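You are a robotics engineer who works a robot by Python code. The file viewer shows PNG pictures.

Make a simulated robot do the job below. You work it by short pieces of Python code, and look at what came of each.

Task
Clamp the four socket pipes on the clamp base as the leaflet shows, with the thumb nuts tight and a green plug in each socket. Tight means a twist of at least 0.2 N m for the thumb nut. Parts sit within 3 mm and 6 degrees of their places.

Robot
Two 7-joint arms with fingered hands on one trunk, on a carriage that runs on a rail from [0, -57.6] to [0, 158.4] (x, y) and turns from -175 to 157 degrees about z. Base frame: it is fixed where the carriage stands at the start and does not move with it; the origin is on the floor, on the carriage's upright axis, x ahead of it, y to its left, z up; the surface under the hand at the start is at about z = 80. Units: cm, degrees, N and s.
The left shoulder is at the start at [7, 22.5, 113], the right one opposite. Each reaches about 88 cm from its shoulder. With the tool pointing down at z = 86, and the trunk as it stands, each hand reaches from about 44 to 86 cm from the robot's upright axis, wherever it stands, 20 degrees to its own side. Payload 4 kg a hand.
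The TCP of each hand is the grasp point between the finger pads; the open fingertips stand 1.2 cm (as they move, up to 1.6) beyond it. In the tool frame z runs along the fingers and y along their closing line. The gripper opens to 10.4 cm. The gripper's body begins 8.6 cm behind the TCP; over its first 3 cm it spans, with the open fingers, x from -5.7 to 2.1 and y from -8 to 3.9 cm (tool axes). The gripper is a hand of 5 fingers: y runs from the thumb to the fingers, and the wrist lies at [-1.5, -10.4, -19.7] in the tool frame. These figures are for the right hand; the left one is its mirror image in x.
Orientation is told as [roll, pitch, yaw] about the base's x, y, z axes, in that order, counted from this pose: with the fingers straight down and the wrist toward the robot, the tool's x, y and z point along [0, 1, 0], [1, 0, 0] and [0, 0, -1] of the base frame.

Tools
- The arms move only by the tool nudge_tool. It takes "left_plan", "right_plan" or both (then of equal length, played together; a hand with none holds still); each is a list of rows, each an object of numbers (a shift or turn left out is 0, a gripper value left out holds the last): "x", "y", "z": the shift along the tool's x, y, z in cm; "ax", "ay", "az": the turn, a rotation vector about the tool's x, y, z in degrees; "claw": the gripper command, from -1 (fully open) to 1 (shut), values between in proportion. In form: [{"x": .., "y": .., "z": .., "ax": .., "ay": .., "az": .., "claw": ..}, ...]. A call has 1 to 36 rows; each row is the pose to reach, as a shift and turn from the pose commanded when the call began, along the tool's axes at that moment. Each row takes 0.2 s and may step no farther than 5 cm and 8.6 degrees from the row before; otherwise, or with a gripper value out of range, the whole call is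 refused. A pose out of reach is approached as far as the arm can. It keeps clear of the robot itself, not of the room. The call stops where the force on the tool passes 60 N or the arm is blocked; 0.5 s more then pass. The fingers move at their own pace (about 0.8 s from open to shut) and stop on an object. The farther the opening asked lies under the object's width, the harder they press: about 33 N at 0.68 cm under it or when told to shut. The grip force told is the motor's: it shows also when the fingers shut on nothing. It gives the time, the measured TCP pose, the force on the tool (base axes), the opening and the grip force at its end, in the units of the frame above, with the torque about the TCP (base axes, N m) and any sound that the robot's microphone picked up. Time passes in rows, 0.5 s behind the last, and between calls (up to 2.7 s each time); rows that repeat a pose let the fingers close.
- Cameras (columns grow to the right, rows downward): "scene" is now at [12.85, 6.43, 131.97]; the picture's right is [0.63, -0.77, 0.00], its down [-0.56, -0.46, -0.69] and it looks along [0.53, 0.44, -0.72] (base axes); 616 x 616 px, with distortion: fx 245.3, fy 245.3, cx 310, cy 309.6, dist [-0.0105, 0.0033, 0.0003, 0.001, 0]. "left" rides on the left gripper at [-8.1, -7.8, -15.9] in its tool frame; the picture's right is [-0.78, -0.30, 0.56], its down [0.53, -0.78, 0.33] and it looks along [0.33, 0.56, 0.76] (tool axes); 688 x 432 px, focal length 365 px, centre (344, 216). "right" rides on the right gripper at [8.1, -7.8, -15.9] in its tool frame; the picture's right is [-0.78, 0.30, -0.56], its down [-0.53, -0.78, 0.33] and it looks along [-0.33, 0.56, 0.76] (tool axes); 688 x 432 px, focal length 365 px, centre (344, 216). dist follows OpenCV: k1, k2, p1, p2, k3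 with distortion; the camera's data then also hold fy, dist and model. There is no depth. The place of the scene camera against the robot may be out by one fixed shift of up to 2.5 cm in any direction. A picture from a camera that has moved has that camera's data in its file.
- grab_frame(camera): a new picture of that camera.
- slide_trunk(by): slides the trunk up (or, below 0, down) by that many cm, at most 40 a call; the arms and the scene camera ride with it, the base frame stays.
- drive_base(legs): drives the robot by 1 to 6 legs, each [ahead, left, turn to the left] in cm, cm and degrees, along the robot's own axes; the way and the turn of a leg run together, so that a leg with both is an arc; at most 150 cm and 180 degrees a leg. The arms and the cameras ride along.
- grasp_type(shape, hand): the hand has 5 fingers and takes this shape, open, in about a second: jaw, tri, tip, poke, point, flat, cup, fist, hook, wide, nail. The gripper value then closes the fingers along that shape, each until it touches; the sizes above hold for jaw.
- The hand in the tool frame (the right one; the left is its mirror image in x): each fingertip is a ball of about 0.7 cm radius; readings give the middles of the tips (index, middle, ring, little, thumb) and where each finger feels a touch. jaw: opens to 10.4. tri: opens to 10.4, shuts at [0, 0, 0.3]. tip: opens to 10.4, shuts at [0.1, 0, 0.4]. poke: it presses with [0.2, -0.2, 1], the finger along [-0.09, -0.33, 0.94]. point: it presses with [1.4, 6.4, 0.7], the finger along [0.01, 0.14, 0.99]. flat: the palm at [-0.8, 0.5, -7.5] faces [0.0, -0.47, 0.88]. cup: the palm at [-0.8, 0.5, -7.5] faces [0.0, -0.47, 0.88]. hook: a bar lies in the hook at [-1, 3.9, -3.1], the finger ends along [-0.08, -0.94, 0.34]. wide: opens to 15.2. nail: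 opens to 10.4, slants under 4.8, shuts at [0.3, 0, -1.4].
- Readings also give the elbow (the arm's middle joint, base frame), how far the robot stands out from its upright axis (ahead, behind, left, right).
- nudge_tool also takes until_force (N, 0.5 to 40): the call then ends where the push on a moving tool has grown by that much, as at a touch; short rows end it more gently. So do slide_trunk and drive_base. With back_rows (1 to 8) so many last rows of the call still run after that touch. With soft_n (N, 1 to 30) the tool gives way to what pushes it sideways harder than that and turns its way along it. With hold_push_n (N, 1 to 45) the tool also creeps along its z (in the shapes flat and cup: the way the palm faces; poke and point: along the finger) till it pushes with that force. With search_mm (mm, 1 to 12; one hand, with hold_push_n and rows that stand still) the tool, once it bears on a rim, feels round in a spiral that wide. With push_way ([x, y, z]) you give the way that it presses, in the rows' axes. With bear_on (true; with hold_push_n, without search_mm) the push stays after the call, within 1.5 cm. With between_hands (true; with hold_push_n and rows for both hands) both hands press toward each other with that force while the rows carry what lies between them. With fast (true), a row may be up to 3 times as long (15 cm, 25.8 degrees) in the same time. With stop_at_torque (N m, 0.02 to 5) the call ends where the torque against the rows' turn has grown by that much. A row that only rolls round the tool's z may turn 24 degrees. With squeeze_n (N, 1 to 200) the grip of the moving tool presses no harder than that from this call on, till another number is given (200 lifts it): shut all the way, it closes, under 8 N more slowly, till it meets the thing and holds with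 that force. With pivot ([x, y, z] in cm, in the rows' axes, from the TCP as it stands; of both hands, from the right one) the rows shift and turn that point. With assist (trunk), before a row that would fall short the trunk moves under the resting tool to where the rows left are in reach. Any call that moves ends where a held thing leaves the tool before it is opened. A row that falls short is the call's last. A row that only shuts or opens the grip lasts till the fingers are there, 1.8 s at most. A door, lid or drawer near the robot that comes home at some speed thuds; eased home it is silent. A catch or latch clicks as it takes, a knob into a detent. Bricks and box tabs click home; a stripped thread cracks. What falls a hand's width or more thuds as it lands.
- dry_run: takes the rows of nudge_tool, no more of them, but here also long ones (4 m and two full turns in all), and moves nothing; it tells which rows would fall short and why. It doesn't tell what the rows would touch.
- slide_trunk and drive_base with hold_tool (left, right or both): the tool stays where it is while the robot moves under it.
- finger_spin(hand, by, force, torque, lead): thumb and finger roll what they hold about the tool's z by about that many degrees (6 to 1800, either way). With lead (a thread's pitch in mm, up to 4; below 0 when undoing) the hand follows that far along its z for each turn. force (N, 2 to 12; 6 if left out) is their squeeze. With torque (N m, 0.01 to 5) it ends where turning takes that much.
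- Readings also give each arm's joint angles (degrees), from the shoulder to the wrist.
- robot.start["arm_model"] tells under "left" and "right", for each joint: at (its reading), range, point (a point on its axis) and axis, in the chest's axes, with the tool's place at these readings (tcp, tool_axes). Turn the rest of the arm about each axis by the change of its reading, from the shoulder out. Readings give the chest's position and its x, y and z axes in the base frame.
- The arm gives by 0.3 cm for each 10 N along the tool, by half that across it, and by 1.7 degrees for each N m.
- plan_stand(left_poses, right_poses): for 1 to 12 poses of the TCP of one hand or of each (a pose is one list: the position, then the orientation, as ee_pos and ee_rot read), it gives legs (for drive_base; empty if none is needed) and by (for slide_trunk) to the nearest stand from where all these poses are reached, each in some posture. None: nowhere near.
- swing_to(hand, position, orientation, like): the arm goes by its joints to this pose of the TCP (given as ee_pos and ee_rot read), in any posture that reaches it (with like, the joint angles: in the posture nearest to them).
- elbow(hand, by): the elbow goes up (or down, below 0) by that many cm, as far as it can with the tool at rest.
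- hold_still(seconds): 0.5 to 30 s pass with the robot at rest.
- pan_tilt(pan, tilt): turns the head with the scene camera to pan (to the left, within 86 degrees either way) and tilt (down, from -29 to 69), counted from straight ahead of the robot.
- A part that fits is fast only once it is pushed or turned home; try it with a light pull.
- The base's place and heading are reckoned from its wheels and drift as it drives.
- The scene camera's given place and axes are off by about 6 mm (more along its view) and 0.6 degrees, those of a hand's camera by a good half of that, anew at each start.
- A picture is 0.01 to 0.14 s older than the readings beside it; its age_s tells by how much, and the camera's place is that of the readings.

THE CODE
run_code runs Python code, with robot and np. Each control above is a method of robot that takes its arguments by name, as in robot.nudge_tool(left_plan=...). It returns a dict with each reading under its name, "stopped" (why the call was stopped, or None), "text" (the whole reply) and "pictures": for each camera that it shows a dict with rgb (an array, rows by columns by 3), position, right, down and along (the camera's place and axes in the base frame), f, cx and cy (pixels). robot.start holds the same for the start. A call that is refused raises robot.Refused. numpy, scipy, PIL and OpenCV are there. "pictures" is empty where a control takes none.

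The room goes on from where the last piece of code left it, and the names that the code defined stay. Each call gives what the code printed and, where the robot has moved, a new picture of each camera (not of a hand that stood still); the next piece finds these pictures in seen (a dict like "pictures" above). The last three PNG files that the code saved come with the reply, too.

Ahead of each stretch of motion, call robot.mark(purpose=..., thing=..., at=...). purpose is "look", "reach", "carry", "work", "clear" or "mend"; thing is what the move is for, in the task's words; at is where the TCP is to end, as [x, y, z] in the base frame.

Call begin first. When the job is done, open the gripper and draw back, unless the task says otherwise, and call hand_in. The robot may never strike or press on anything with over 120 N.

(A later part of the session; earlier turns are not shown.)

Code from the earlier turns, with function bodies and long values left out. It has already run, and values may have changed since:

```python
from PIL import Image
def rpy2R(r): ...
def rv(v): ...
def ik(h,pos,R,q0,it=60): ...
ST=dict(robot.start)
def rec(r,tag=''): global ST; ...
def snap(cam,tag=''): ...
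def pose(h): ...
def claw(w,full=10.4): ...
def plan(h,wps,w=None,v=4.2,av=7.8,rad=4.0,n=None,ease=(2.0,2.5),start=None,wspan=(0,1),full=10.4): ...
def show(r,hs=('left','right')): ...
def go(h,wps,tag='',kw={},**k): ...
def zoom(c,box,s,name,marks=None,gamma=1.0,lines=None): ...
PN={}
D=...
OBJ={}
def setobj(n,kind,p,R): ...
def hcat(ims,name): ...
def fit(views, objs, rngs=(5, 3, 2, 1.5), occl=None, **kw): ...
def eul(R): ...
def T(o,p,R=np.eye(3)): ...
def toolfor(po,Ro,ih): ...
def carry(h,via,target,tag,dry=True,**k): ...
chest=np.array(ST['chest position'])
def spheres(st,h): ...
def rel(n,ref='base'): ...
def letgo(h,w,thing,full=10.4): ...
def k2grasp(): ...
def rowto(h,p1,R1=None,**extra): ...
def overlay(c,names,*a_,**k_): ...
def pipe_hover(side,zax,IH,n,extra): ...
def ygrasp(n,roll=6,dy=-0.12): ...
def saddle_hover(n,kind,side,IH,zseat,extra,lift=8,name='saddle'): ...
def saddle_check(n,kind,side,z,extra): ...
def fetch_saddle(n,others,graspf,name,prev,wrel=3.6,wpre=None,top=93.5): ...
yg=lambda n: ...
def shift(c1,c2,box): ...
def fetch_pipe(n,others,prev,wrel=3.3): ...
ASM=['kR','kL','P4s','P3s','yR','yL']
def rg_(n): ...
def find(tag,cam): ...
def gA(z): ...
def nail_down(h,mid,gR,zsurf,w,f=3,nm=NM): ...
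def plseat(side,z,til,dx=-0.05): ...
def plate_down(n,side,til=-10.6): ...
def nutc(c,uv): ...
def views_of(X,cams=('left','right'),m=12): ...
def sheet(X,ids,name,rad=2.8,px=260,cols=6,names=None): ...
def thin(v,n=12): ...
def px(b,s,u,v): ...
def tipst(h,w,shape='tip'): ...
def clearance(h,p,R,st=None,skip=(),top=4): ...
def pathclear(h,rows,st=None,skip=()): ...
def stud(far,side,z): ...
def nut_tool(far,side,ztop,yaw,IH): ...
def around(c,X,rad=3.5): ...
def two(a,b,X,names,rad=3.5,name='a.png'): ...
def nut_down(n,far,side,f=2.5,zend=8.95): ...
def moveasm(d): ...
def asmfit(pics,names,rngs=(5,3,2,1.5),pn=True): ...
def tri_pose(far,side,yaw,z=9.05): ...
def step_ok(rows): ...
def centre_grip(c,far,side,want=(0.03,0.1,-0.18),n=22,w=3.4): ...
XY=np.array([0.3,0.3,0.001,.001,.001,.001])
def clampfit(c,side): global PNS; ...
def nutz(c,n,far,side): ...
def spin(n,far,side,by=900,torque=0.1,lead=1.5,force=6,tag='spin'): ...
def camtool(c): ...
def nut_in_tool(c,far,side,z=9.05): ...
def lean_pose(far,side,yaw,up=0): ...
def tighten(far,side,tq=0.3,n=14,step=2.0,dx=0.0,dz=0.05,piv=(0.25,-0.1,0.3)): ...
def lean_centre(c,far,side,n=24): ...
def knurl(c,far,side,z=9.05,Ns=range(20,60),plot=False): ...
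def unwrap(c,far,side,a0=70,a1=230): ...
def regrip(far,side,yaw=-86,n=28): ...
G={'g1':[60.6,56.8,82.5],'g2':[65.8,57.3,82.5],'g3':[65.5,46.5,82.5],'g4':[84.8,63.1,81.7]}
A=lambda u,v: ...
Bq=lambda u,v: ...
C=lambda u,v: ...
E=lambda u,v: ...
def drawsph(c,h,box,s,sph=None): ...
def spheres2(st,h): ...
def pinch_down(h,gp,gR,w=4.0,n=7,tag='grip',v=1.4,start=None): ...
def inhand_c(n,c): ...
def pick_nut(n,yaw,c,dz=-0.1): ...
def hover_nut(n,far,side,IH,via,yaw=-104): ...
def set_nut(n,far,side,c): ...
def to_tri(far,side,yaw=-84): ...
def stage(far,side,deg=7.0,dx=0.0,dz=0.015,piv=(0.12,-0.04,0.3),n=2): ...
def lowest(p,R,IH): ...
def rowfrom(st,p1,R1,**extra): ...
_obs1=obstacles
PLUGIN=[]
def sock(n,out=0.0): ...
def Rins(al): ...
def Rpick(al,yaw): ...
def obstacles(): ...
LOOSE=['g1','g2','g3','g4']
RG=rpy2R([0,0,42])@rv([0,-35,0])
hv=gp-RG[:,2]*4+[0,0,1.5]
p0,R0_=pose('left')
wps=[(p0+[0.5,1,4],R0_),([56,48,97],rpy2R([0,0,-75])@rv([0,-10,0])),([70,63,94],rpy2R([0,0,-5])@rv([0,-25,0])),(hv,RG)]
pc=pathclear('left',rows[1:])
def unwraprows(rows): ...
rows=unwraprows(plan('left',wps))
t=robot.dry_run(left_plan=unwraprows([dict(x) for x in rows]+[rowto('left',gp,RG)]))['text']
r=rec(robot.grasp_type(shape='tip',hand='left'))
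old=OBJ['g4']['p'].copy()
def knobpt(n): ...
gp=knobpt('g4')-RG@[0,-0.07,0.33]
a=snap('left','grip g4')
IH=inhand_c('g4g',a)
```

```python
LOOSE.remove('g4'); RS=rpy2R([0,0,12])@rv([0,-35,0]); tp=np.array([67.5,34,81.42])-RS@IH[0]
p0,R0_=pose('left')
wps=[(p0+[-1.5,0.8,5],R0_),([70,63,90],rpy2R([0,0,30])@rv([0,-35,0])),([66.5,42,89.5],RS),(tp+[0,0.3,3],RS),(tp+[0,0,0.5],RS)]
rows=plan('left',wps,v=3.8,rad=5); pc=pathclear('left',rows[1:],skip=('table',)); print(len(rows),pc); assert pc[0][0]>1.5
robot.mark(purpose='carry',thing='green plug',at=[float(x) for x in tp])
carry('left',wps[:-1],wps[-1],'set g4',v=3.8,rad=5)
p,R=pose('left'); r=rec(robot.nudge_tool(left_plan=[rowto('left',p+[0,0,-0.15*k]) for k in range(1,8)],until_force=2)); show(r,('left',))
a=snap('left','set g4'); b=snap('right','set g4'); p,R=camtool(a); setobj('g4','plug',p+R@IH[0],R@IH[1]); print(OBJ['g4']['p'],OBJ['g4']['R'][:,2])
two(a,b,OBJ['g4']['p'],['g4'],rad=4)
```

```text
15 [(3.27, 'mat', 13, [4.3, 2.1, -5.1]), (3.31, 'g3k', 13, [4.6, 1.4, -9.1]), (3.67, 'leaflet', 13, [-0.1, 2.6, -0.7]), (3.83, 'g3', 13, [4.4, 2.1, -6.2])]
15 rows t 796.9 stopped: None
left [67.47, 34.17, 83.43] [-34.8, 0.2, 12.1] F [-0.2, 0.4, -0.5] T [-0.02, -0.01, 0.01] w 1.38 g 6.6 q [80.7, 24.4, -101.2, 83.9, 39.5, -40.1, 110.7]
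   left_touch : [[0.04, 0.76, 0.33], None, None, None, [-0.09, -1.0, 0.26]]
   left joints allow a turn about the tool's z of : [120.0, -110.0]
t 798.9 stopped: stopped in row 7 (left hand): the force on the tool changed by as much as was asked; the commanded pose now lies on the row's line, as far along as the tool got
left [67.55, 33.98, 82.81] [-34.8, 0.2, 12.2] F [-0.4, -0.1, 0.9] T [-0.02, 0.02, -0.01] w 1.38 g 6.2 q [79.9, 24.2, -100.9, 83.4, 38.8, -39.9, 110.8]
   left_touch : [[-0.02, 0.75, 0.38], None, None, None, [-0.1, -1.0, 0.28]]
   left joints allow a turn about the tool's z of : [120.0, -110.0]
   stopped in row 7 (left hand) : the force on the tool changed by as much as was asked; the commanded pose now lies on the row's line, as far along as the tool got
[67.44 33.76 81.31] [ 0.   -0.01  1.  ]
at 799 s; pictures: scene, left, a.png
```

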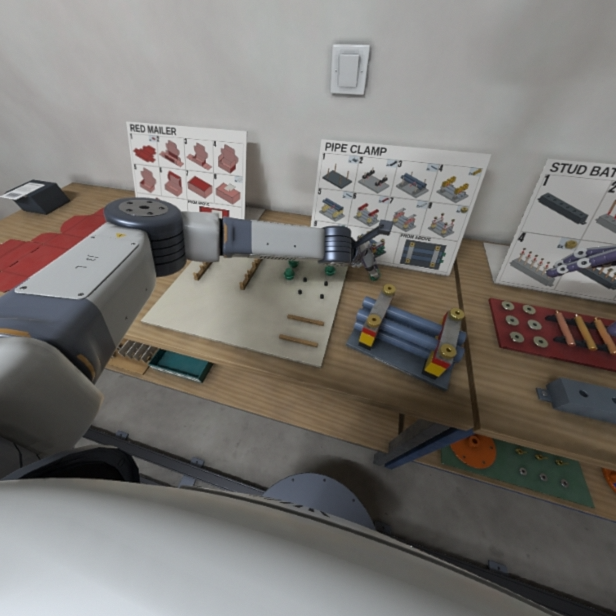

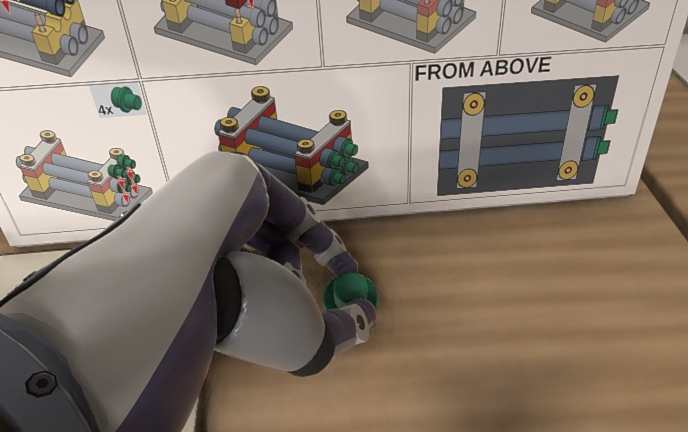

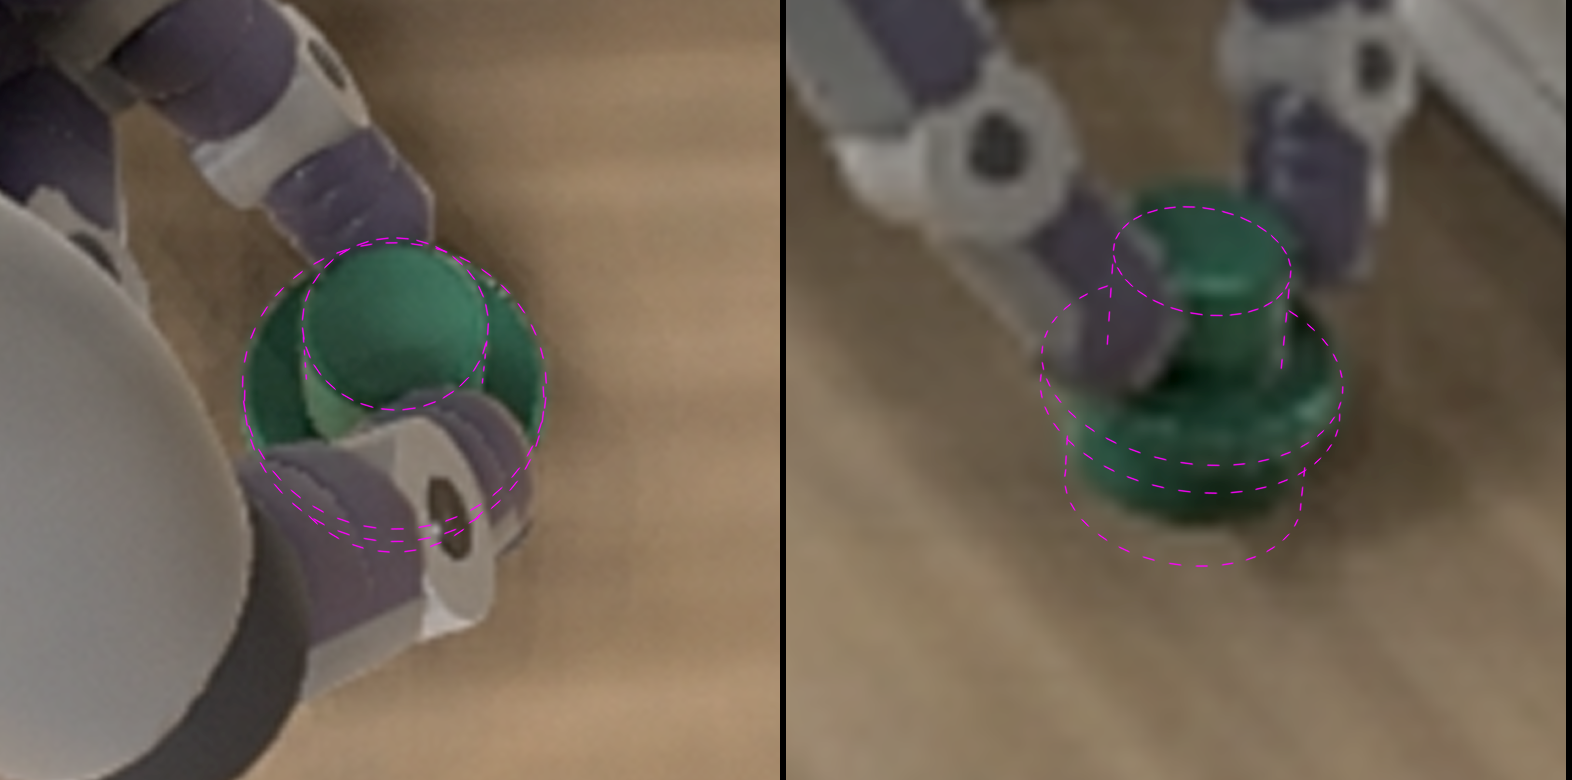

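```python
import inspect
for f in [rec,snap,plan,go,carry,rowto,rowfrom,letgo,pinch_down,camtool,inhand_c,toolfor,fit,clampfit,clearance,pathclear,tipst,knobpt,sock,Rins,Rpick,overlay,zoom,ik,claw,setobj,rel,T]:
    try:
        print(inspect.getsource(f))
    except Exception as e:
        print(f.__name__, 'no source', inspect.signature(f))
print(ST.keys())
```

```text
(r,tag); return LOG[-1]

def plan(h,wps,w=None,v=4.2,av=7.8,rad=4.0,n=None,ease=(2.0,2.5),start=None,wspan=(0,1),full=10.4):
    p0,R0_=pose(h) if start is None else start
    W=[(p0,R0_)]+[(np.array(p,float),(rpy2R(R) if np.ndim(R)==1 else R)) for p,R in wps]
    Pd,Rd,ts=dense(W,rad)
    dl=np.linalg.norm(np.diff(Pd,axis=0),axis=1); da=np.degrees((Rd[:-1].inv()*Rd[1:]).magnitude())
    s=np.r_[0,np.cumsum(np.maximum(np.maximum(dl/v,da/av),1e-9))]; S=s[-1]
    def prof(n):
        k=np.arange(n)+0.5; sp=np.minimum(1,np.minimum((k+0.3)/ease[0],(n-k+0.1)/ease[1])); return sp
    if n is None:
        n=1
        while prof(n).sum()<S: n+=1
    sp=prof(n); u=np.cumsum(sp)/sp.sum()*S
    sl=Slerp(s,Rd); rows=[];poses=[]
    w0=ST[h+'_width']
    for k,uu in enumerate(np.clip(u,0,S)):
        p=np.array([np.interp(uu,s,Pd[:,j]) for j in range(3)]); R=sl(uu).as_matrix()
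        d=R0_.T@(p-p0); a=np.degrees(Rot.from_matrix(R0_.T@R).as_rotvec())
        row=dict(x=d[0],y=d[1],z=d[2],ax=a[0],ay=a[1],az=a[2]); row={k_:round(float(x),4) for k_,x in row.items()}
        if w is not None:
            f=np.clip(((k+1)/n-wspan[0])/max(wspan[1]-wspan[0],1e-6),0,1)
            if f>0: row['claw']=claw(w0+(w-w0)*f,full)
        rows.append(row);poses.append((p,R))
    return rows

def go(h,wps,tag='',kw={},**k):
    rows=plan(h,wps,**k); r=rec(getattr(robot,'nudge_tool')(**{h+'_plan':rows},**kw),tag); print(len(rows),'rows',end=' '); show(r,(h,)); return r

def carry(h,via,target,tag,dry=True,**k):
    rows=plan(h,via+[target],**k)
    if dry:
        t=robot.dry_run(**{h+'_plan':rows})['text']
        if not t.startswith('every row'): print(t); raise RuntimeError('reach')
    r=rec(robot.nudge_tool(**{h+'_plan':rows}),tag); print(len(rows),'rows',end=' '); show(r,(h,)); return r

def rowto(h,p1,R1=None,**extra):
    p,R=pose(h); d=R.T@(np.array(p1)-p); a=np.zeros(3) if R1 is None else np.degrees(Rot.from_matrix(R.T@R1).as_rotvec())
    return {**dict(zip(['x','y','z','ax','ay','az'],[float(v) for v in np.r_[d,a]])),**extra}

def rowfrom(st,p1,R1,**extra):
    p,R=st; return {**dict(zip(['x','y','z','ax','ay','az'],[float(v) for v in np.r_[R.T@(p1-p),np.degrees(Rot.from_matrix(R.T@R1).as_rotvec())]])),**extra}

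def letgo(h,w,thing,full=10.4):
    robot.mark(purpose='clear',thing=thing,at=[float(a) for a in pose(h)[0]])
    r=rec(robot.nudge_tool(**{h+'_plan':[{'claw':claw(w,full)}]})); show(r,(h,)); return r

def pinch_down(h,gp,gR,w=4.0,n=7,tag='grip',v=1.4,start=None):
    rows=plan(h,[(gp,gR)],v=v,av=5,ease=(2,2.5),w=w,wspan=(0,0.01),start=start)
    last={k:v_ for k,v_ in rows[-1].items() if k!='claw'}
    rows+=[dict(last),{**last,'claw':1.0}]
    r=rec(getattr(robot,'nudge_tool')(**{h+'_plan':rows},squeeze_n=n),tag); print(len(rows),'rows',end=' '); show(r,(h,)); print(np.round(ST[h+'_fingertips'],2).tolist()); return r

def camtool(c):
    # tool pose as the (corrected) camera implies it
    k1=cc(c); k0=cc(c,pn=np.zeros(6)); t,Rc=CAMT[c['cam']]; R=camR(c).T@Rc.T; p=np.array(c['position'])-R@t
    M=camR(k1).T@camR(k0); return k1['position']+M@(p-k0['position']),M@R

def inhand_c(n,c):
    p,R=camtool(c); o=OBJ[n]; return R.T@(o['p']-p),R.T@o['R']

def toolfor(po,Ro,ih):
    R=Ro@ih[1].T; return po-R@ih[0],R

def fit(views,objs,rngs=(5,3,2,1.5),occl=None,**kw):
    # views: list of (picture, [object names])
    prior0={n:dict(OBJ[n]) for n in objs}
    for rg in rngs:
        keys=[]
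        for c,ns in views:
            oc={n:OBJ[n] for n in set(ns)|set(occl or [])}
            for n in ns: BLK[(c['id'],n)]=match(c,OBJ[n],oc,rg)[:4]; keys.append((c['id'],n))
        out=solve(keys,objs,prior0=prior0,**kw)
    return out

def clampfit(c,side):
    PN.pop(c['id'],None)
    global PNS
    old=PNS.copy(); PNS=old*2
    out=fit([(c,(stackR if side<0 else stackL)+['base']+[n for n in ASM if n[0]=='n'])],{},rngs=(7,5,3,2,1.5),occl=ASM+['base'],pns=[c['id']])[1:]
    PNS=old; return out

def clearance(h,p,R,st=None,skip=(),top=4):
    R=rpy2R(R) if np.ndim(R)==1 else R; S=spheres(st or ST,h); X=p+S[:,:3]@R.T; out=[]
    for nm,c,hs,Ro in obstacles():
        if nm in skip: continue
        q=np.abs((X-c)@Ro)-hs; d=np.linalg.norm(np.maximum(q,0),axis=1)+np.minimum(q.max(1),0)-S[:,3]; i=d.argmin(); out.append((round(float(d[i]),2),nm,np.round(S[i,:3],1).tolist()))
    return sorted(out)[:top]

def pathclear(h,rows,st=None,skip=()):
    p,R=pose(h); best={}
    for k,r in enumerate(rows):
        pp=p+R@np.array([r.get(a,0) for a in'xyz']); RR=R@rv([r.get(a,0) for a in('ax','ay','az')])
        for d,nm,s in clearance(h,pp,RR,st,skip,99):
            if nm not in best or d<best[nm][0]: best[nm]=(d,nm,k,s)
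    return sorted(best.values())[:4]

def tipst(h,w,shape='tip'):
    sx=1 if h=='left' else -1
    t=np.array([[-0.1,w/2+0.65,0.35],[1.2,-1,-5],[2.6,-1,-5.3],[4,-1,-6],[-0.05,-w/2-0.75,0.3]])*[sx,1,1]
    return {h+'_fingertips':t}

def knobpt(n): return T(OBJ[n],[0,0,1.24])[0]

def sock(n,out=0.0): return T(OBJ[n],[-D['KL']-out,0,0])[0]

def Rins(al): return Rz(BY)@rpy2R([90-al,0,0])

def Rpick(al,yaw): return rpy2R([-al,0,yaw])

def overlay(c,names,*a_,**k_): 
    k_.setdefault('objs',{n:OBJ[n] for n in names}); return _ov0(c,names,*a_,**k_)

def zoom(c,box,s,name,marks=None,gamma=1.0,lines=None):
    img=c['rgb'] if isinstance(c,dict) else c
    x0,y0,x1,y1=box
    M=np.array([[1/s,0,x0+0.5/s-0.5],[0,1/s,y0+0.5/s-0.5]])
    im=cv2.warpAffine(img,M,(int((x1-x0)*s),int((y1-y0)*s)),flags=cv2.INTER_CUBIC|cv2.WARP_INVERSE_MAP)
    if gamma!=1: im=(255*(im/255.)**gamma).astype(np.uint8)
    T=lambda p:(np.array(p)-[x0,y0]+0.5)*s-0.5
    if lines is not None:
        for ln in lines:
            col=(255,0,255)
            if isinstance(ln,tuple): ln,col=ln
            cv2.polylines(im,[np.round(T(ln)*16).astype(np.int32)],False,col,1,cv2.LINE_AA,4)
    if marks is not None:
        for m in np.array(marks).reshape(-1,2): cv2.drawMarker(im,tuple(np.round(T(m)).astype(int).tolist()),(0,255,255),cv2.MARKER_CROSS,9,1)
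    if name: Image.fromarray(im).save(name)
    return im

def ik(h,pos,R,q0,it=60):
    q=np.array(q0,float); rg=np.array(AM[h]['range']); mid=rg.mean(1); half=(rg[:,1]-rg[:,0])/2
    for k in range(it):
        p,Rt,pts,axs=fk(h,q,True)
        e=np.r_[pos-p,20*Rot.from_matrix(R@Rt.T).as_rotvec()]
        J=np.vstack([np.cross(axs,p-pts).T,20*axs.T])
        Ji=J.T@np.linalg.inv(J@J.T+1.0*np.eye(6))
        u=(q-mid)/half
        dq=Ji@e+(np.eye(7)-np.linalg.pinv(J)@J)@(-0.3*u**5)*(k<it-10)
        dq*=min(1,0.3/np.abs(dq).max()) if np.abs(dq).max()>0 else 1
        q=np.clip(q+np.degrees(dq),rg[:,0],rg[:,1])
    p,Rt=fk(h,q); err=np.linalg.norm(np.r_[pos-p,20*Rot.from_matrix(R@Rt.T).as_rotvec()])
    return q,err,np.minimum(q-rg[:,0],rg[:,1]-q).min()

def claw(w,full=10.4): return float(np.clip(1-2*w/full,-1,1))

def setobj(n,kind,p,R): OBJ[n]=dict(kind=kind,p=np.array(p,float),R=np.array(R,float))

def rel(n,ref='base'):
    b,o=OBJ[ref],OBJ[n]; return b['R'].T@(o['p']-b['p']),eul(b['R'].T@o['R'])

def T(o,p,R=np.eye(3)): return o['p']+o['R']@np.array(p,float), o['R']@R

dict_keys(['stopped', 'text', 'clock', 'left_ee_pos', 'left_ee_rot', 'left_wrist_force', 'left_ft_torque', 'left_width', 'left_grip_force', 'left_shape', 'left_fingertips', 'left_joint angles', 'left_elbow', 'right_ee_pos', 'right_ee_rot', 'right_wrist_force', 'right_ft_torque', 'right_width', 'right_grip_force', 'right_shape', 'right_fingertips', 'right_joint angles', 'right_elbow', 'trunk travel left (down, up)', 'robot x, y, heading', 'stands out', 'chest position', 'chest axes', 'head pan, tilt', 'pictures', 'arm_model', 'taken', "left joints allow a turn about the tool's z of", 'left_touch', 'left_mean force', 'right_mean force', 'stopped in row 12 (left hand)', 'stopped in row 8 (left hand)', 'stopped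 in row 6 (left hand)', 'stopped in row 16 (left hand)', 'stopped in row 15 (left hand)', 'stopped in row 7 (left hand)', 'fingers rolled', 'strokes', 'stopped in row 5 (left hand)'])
at 799 s; pictures: none, as the robot has not moved
```

```python
letgo('left',3.4,'green plug')
cl=snap('left'); cs=snap('scene'); cr=snap('right')
Image.fromarray(cl['rgb']).save('a.png'); Image.fromarray(cs['rgb']).resize((1232,1232),Image.BICUBIC).save('b.png'); Image.fromarray(cr['rgb']).save('c.png')
print(LOOSE,PLUGIN,ASM)
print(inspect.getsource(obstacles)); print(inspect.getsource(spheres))
```

```text
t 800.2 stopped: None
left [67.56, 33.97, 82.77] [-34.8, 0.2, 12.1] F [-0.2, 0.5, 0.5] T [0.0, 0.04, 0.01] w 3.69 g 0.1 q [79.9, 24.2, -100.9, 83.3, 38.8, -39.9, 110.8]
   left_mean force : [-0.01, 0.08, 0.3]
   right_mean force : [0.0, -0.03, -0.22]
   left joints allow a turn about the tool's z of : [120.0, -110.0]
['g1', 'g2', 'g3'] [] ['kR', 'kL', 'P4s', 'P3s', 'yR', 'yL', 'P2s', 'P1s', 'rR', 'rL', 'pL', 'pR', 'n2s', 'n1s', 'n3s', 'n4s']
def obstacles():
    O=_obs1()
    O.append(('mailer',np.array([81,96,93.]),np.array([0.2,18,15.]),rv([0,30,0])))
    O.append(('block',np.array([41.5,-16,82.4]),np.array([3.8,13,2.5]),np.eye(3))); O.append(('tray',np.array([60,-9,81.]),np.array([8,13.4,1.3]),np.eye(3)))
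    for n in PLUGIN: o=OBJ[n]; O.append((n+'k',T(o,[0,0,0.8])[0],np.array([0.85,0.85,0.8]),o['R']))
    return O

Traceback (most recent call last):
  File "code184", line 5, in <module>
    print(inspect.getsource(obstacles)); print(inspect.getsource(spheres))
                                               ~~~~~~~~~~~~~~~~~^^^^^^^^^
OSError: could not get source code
at 800 s; pictures: scene, left, a.png, b.png, c.png
```

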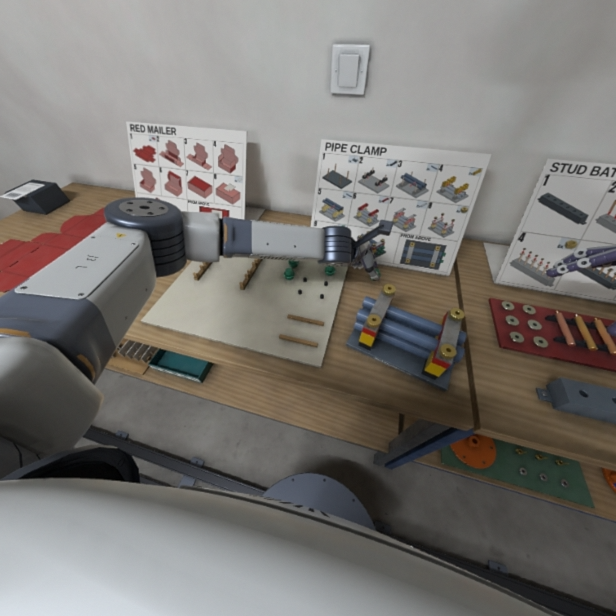

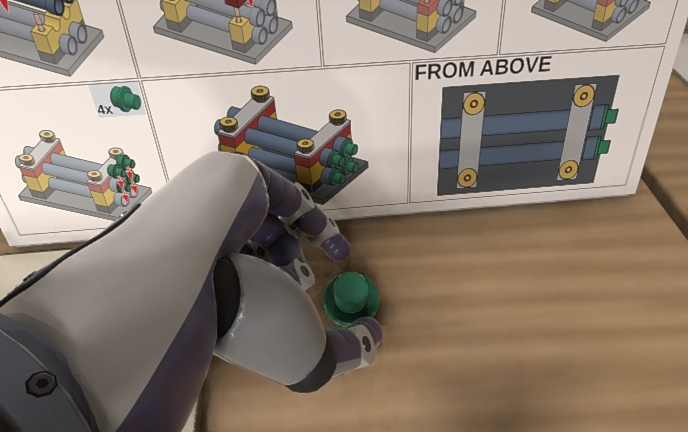

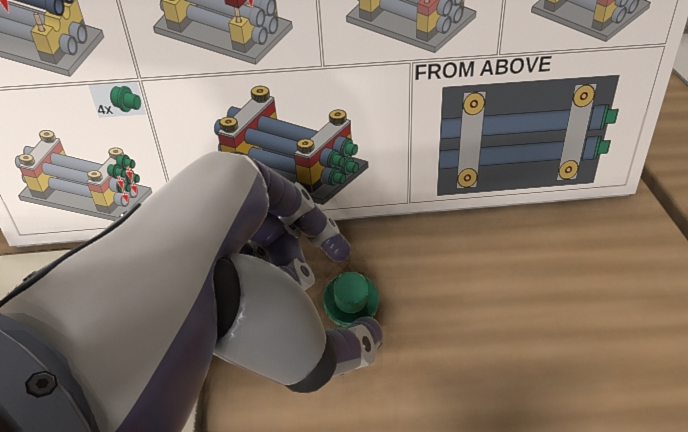

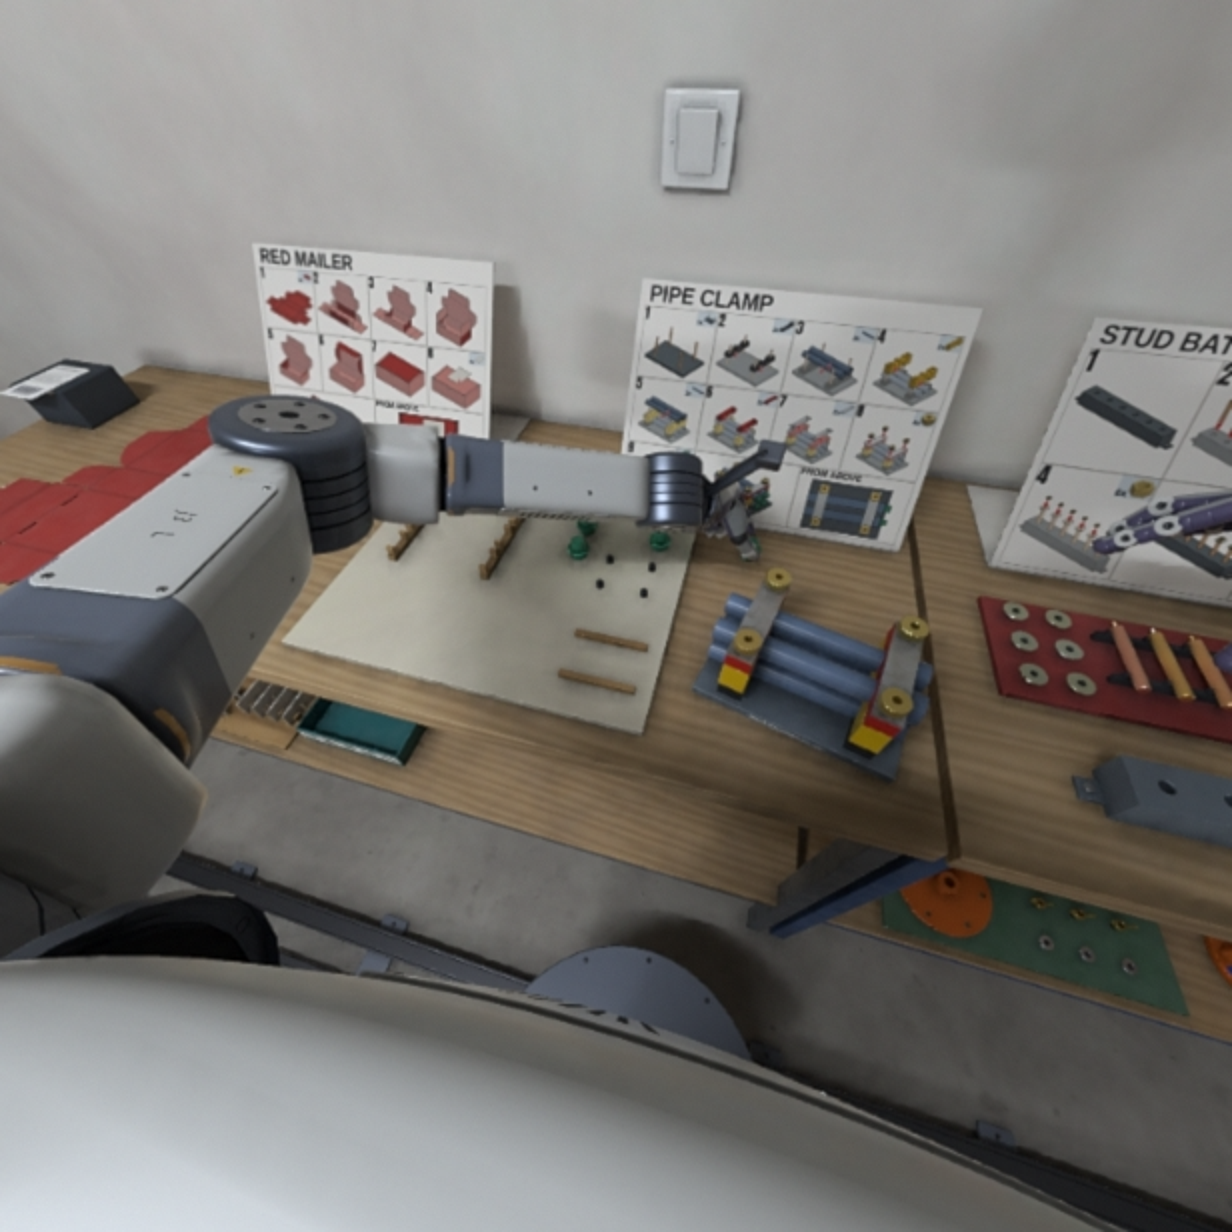

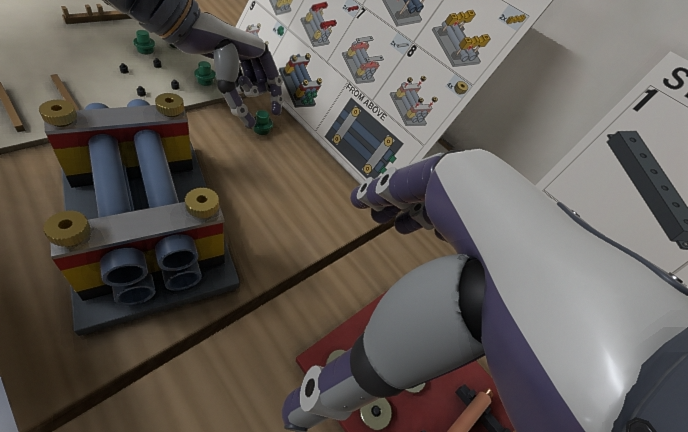

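```python
print(OBJ['g4']['p'],eul(OBJ['g4']['R']),XY)
print({k:D[k] for k in D})
two(cl,cr,OBJ['g4']['p'],['g4'],3.5,'a.png')
st=camtool(cl); print(st[0],eul(st[1]))
p,R=st
wps=[(p-R[:,2]*5+[0,0,1.5],R),(np.array([60,50,97.]),rpy2R([-25,0,5])),(np.array([50,74,98.]),rpy2R([-20,0,0]))]
rows=plan('left',wps,start=st,rad=5)
print(len(rows),robot.dry_run(left_plan=rows)['text']); print(pathclear('left',rows))
```

```text
[67.44 33.76 81.31] [  0.14   0.37 -29.84] [0.3 0.3 0.  0.  0.  0. ]
(keys, objs={}, cals=(), pns=(), dims=(), drifts=(), it=3, prior0=None, verbose=False)
{'SL': np.float64(12.419268361659267), 'SW': np.float64(2.7868783459485025), 'Hk': np.float64(1.7095099600851682), 'Hy': np.float64(3.5352674234192834), 'Hr': np.float64(1.7036501096950012), 'HS': np.float64(9.627308575255505), 'HR': np.float64(0.45013307667330166), 'GS': np.float64(2.0128253316468556), 'GR': np.float64(1.267868931041136), 'Hp': np.float64(0.36486431359985033), 'BL': np.float64(21.959568080989495), 'BW': np.float64(14.004061232092221), 'BT': np.float64(1.0667133907493749), 'SS': np.float64(14.007736162145829), 'SH': np.float64(8.342709443148035), 'SR': np.float64(0.3812858961439205), 'PL': np.float64(21.252713921639284), 'PR': np.float64(1.260812848773482), 'KR': np.float64(1.5863409355943336), 'KL': np.float64(1.5482149725787278), 'NR': np.float64(1.333905542296936), 'NH': np.float64(0.891222015896613), 'UR': np.float64(0.9121524738632925), 'UH': 0.45, 'gR': np.float64(1.229757956571405), 'gH': 1.22, 'fR': np.float64(1.533948408454728), 'fH': 0.36, 'kR': np.float64(0.8862962867685664), 'kH': 1.38}
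[67.46 33.85 82.84] [-179.87   34.81  102.23]
14 every row is in reach
left fingertips at the last pose, as now bent (base frame): [[52.6, 74.1, 97.5], [49.7, 76.8, 102.1], [49.4, 78.5, 102.3], [49.3, 79.8, 102.6], [47.6, 74.2, 97.7]]
[(2.93, 'table', 0, [0.0, 2.5, 0.4]), (3.25, 'leaflet', 0, [0.0, 3.6, -0.7]), (3.62, 'g3k', 0, [4.4, 2.1, -6.2]), (3.88, 'g3', 0, [4.3, 2.1, -5.1])]
at 800 s; pictures: scene, a.png
```

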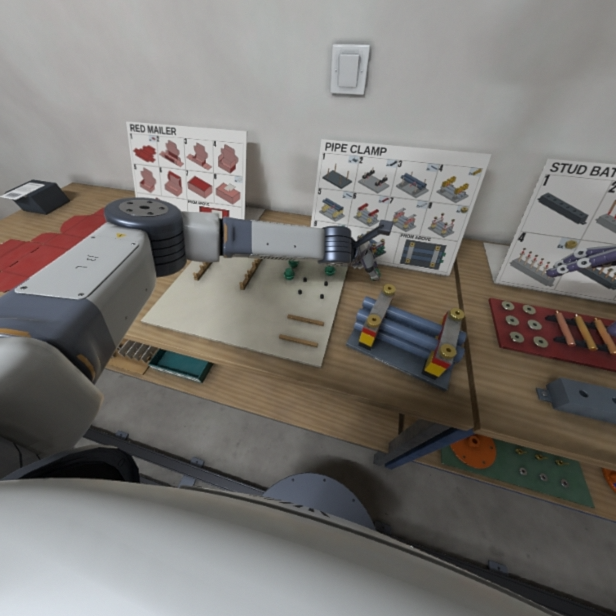

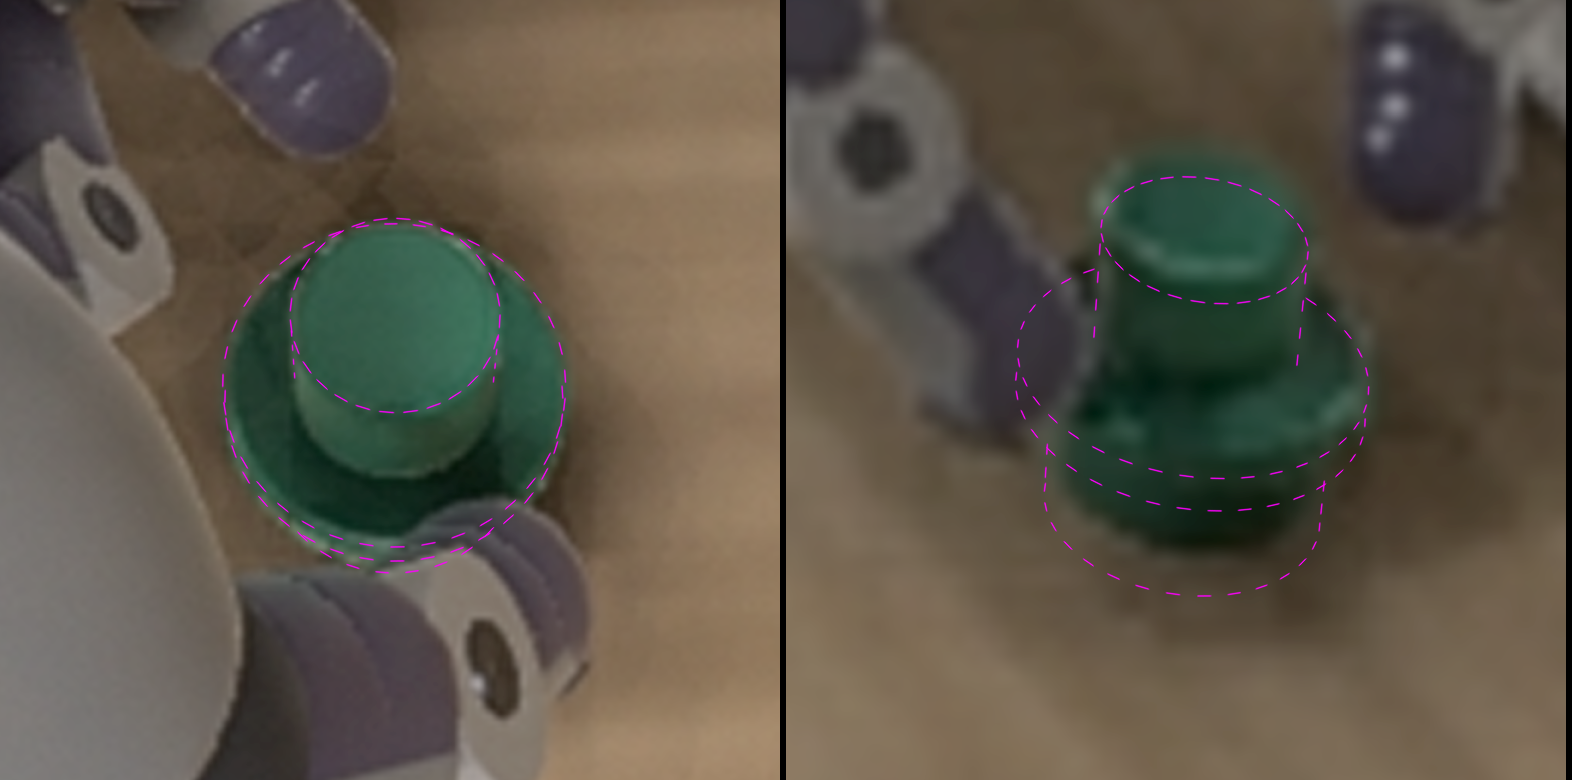

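```python
robot.mark(purpose='clear',thing='green plug',at=[50,74,98])
r=rec(robot.nudge_tool(left_plan=rows),'lpark'); show(r,('left',))
OBJ['g4']['R']=np.eye(3); OBJ['g4']['p'][2]=81.40
if 'g4' not in LOOSE: LOOSE.append('g4')
cr=snap('right'); cs=snap('scene')
print(clampfit(cr,-1)); print(PN[cr['id']].round(2))
hcat([overlay(cr,['g4','g3'],*around(cr,OBJ['g4']['p'],4),save=False),overlay(cr,ASM+['base'],*around(cr,sock('P1s')*0.5+sock('P4s')*0.5,9),save=False)],'a.png')
```

```text
t 803.5 stopped: None
left [50.17, 74.25, 97.81] [-20.2, 0.0, -0.1] F [-0.6, 0.4, 0.3] T [0.01, 0.05, -0.02] w 3.69 g 0.0 q [104.5, 89.6, -99.9, 110.1, 95.2, -52.9, 26.2]
   left joints allow a turn about the tool's z of : [170.0, -170.0]
(622, 0.4250194620106477)
[ 0.02  0.04 -0.06 -0.17  0.15  0.06]
at 803 s; pictures: scene, left, a.png
```

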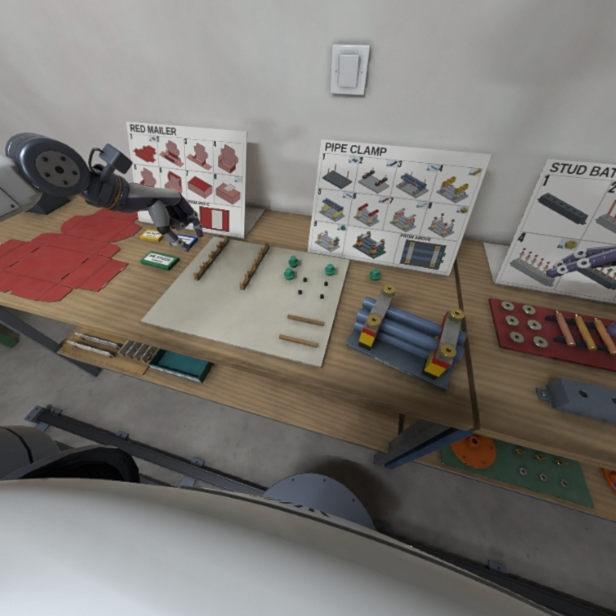

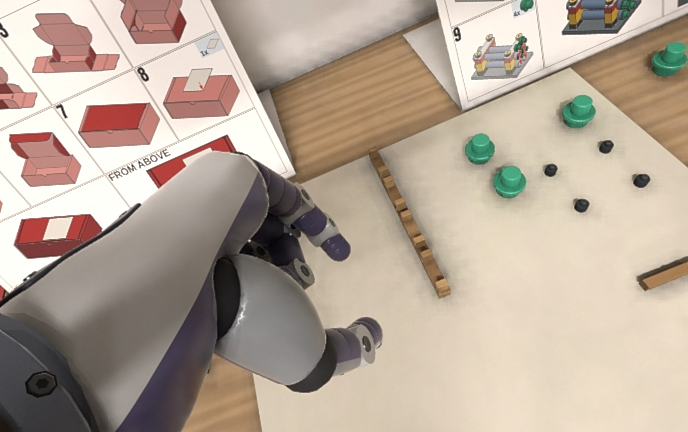

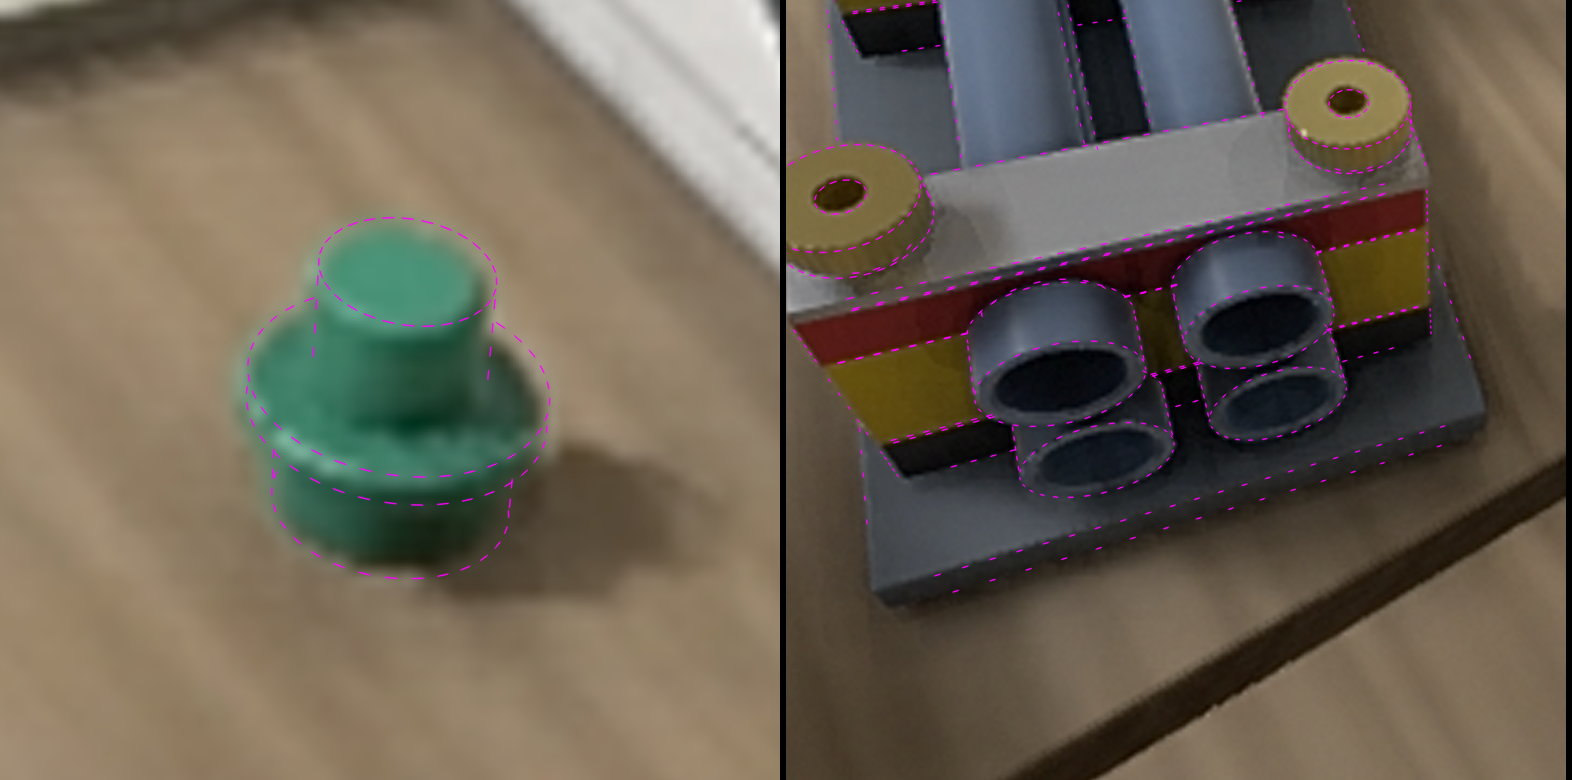

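```python
TP=np.array([0,-0.06,0.33])
def gpose(n,al,yaw):
    R=Rpick(al,yaw); return knobpt(n)-R@TP,R
def ipose(pipe,al,out=0.0):
    R=Rins(al); return sock(pipe,out+1.24)-R@TP,R
chest=np.array(ST['chest position'])
print(chest, ST['right_joint angles'])
for al in (30,35,40,45):
    for yaw in (15,22,30):
        p,R=gpose('g4',al,yaw); q,e,m=ik('right',p-chest,R,ST['right_joint angles'])
        print(al,yaw,clearance('right',p,R,tipst('right',3.2),skip=('g4','g4k'),top=3),q.round(0),round(e,2),round(m,1))
    for pipe in ('P3s','P4s','P1s','P2s'):
        p,R=ipose(pipe,al); q,e,m=ik('right',p-chest,R,ST['right_joint angles'])
        print('  ',al,pipe,clearance('right',p,R,tipst('right',2.6),top=3),q.round(0),round(e,2),round(m,1))
for pipe in ('P3s','P4s','P1s','P2s'): print(pipe,sock(pipe).round(2),rel(pipe))
```

```text
[ -0.03  35.28 113.16] [44.7, 75.1, -32.9, 97.7, 115.6, -66.7, -14.1]
30 15 [(1.59, 'table', [0.0, -2.4, 0.3]), (2.78, 'leaflet', [0.1, 3.4, -0.8]), (5.43, 'mat', [0.6, 4.3, -2.6])] [ 71.   5. -82.  70.  24. -83.  42.] 0.0 28.1
30 22 [(1.59, 'table', [0.0, -2.4, 0.3]), (2.96, 'leaflet', [0.1, 3.4, -0.8]), (5.09, 'mat', [0.6, 4.3, -2.6])] [ 69.   8. -80.  74.  23. -80.  36.] 0.0 30.9
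30 30 [(1.59, 'table', [0.0, -2.4, 0.3]), (3.21, 'leaflet', [0.1, 3.4, -0.8]), (4.29, 'nut', [0.8, -5.0, -11.0])] [ 67.  11. -77.  77.  22. -75.  28.] 0.0 33.8
   30 P3s [(0.27, 'sockets', [0.0, -2.0, 0.3]), (0.32, 'pipes', [0.0, -2.0, 0.3]), (1.04, 'table', [-4.3, 2.1, -5.1])] [ 51.  81. -91. 121. 128.  13.  10.] 0.0 22.8
   30 P4s [(0.48, 'sockets', [0.1, 2.0, 0.4]), (0.53, 'pipes', [0.1, 2.0, 0.4]), (1.03, 'table', [-4.3, 2.1, -5.1])] [ 29.  84. -73. 127. 128.  16.   6.] 0.0 16.7
   30 P1s [(0.25, 'sockets', [0.0, -2.0, 0.3]), (0.3, 'pipes', [0.0, -2.0, 0.3]), (1.98, 'stack-1', [0.0, -2.0, 0.3])] [  69.   84. -104.  125.  143.   12.   -1.] 0.0 18.6
   30 P2s [(0.47, 'sockets', [0.1, 2.0, 0.4]), (0.52, 'pipes', [0.1, 2.0, 0.4]), (2.17, 'stack-1', [0.0, -2.0, 0.3])] [ 28.  88. -67. 132. 142.  14.  -4.] 0.0 12.3
35 15 [(1.59, 'table', [0.0, -2.4, 0.3]), (2.77, 'leaflet', [0.1, 3.4, -0.8]), (5.17, 'mat', [0.6, 4.3, -2.6])] [ 70.   3. -83.  68.  20. -86.  40.] 0.0 25.8
35 22 [(1.59, 'table', [0.0, -2.4, 0.3]), (2.96, 'leaflet', [0.1, 3.4, -0.8]), (4.84, 'mat', [0.6, 4.3, -2.6])] [ 68.   6. -80.  73.  18. -82.  34.] 0.0 28.9
35 30 [(1.59, 'table', [0.0, -2.4, 0.3]), (3.21, 'leaflet', [0.1, 3.4, -0.8]), (4.21, 'pipes', [0.8, -5.0, -11.0])] [ 66.   9. -78.  77.  17. -78.  27.] 0.0 32.2
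   35 P3s [(0.26, 'sockets', [0.0, -2.0, 0.3]), (0.31, 'pipes', [0.0, -2.0, 0.3]), (1.07, 'base', [0.0, -2.0, 0.3])] [ -9.  68. -18. 123.  45. -19.  80.] 0.0 20.6
   35 P4s [(0.47, 'sockets', [0.1, 2.0, 0.4]), (0.52, 'pipes', [0.1, 2.0, 0.4]), (1.1, 'base', [0.0, -2.0, 0.3])] [ 51.  85. -93. 130. 148.  18. -14.] 0.0 14.4
   35 P1s [(0.25, 'sockets', [0.0, -2.0, 0.3]), (0.3, 'pipes', [0.0, -2.0, 0.3]), (1.98, 'stack-1', [0.0, -2.0, 0.3])] [ -6.  75. -18. 127.  41. -19.  91.] 0.0 16.7
   35 P2s [(0.46, 'sockets', [0.1, 2.0, 0.4]), (0.51, 'pipes', [0.1, 2.0, 0.4]), (2.16, 'stack-1', [0.0, -2.0, 0.3])] [-47. 116.  -2. 134. 125.  34.  26.] 0.0 10.2
40 15 [(1.58, 'table', [0.0, -2.4, 0.3]), (2.75, 'leaflet', [0.1, 3.4, -0.8]), (4.91, 'mat', [0.6, 4.3, -2.6])] [ 69.   1. -83.  66.  16. -88.  37.] 0.0 23.5
40 22 [(1.58, 'table', [0.0, -2.4, 0.3]), (2.94, 'leaflet', [0.1, 3.4, -0.8]), (4.58, 'pipes', [0.8, -5.0, -11.0])] [ 67.   4. -80.  71.  13. -85.  32.] 0.0 26.9
40 30 [(1.58, 'table', [0.0, -2.4, 0.3]), (3.21, 'leaflet', [0.1, 3.4, -0.8]), (3.68, 'pipes', [0.8, -5.0, -11.0])] [ 64.   8. -78.  76.  12. -80.  26.] 0.0 30.5
   40 P3s [(0.26, 'sockets', [0.0, -2.0, 0.3]), (0.31, 'pipes', [0.0, -2.0, 0.3]), (1.06, 'base', [0.0, -2.0, 0.3])] [ -3.  71. -24. 125.  37. -23.  89.] 0.0 18.6
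   40 P4s [(0.47, 'sockets', [0.1, 2.0, 0.4]), (0.52, 'pipes', [0.1, 2.0, 0.4]), (1.1, 'base', [0.0, -2.0, 0.3])] [-18.  72. -14. 132.  26. -23.  98.] 0.0 12.2
   40 P1s [(0.24, 'sockets', [0.0, -2.0, 0.3]), (0.29, 'pipes', [0.0, -2.0, 0.3]), (1.97, 'stack-1', [0.0, -2.0, 0.3])] [  2.  77. -26. 129.  37. -24.  96.] 0.0 14.9
   40 P2s [(0.45, 'sockets', [0.1, 2.0, 0.4]), (0.5, 'pipes', [0.1, 2.0, 0.4]), (2.16, 'stack-1', [0.0, -2.0, 0.3])] [  3.  86. -35. 136.  11. -22. 124.] 0.0 8.3
45 15 [(1.58, 'table', [0.0, -2.4, 0.3]), (2.73, 'leaflet', [0.1, 3.4, -0.8]), (3.7, 'peg', [8.1, -7.8, -15.9])] [ 67.  -2. -82.  63.  10. -90.  35.] 0.0 21.2
45 22 [(1.58, 'table', [0.0, -2.4, 0.3]), (2.93, 'leaflet', [0.1, 3.4, -0.8]), (3.74, 'peg', [8.1, -7.8, -15.9])] [ 65.   2. -80.  69.   8. -87.  30.] 0.0 24.8
45 30 [(1.58, 'table', [0.0, -2.4, 0.3]), (3.2, 'leaflet', [0.1, 3.4, -0.8]), (3.26, 'pipes', [0.8, -5.0, -11.0])] [ 63.   6. -77.  76.   6. -82.  24.] 0.0 28.7
   45 P3s [(0.25, 'sockets', [0.0, -2.0, 0.3]), (0.3, 'pipes', [0.0, -2.0, 0.3]), (1.06, 'base', [0.0, -2.0, 0.3])] [  4.  73. -29. 127.  34. -29.  91.] 0.0 16.8
   45 P4s [(0.46, 'sockets', [0.1, 2.0, 0.4]), (0.51, 'pipes', [0.1, 2.0, 0.4]), (1.09, 'base', [0.0, -2.0, 0.3])] [ -6.  78. -26. 134.  20. -28. 105.] 0.0 10.3
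   45 P1s [(0.24, 'sockets', [0.0, -2.0, 0.3]), (0.29, 'pipes', [0.0, -2.0, 0.3]), (1.97, 'stack-1', [0.0, -2.0, 0.3])] [ 10.  78. -32. 131.  37. -31.  95.] 0.0 13.4
   45 P2s [(0.45, 'sockets', [0.1, 2.0, 0.4]), (0.5, 'pipes', [0.1, 2.0, 0.4]), (2.15, 'stack-1', [0.0, -2.0, 0.3])] [  9.  85. -39. 137.  21. -28. 113.] 0.0 6.6
P3s [47.1  15.04 83.3 ] (array([ 2.01, -8.53,  1.88]), array([11.99,  0.09, 90.3 ]))
P4s [43.15 15.82 83.29] (array([-2.01, -8.71,  1.87]), array([-0.03,  0.14, 90.18]))
P1s [47.05 15.06 86.89] (array([ 1.96, -8.51,  5.47]), array([13.97,  0.25, 90.02]))
P2s [43.11 15.85 86.88] (array([-2.05, -8.7 ,  5.46]), array([-0.04,  0.28, 90.05]))
at 803 s; pictures: none, as the robot has not moved
```

```python
AL=40
gp,gR=gpose('g4',AL,22)
pre=gp+np.array([0,0,2.6])-gR[:,2]*1.2
robot.mark(purpose='reach',thing='green plug',at=[float(a) for a in gp])
r=rec(robot.grasp_type(shape='tip',hand='right')); show(r,('right',))
st=camtool(cr)
via=[(np.array([60,20,98.]),rpy2R([-18,-2,26])),(pre+np.array([-1,-1.5,4.5]),gR)]
rows=plan('right',via+[(pre,gR)],start=st,w=3.2,wspan=(0.1,0.7),rad=5)
print(len(rows),robot.dry_run(right_plan=rows)['text']); print(pathclear('right',rows,tipst('right',6),skip=('g4','g4k')))
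```

```text
t 804.4 stopped: None
right [51.01, 1.96, 99.13] [24.3, -7.8, 33.8] F [0.1, 0.7, -0.6] T [0.0, -0.04, 0.03] w 9.77 g 0.0 q [44.7, 75.1, -32.9, 97.7, 115.6, -66.7, -14.0]
13 every row is in reach
right fingertips at the last pose, as now bent (base frame): [[72.7, 36.8, 86.3], [66.1, 36.7, 90.6], [66.0, 35.9, 92.2], [66.0, 35.2, 93.3], [61.8, 32.4, 86.3]]
[(4.09, 'leaflet', 12, [0.1, 4.5, -0.8]), (4.92, 'nut', 10, [0.3, -4.6, -4.3]), (5.26, 'table', 12, [0.0, -3.8, 0.3]), (5.29, 'stack1', 10, [0.1, -4.6, -3.2])]
at 804 s; pictures: scene, right
```

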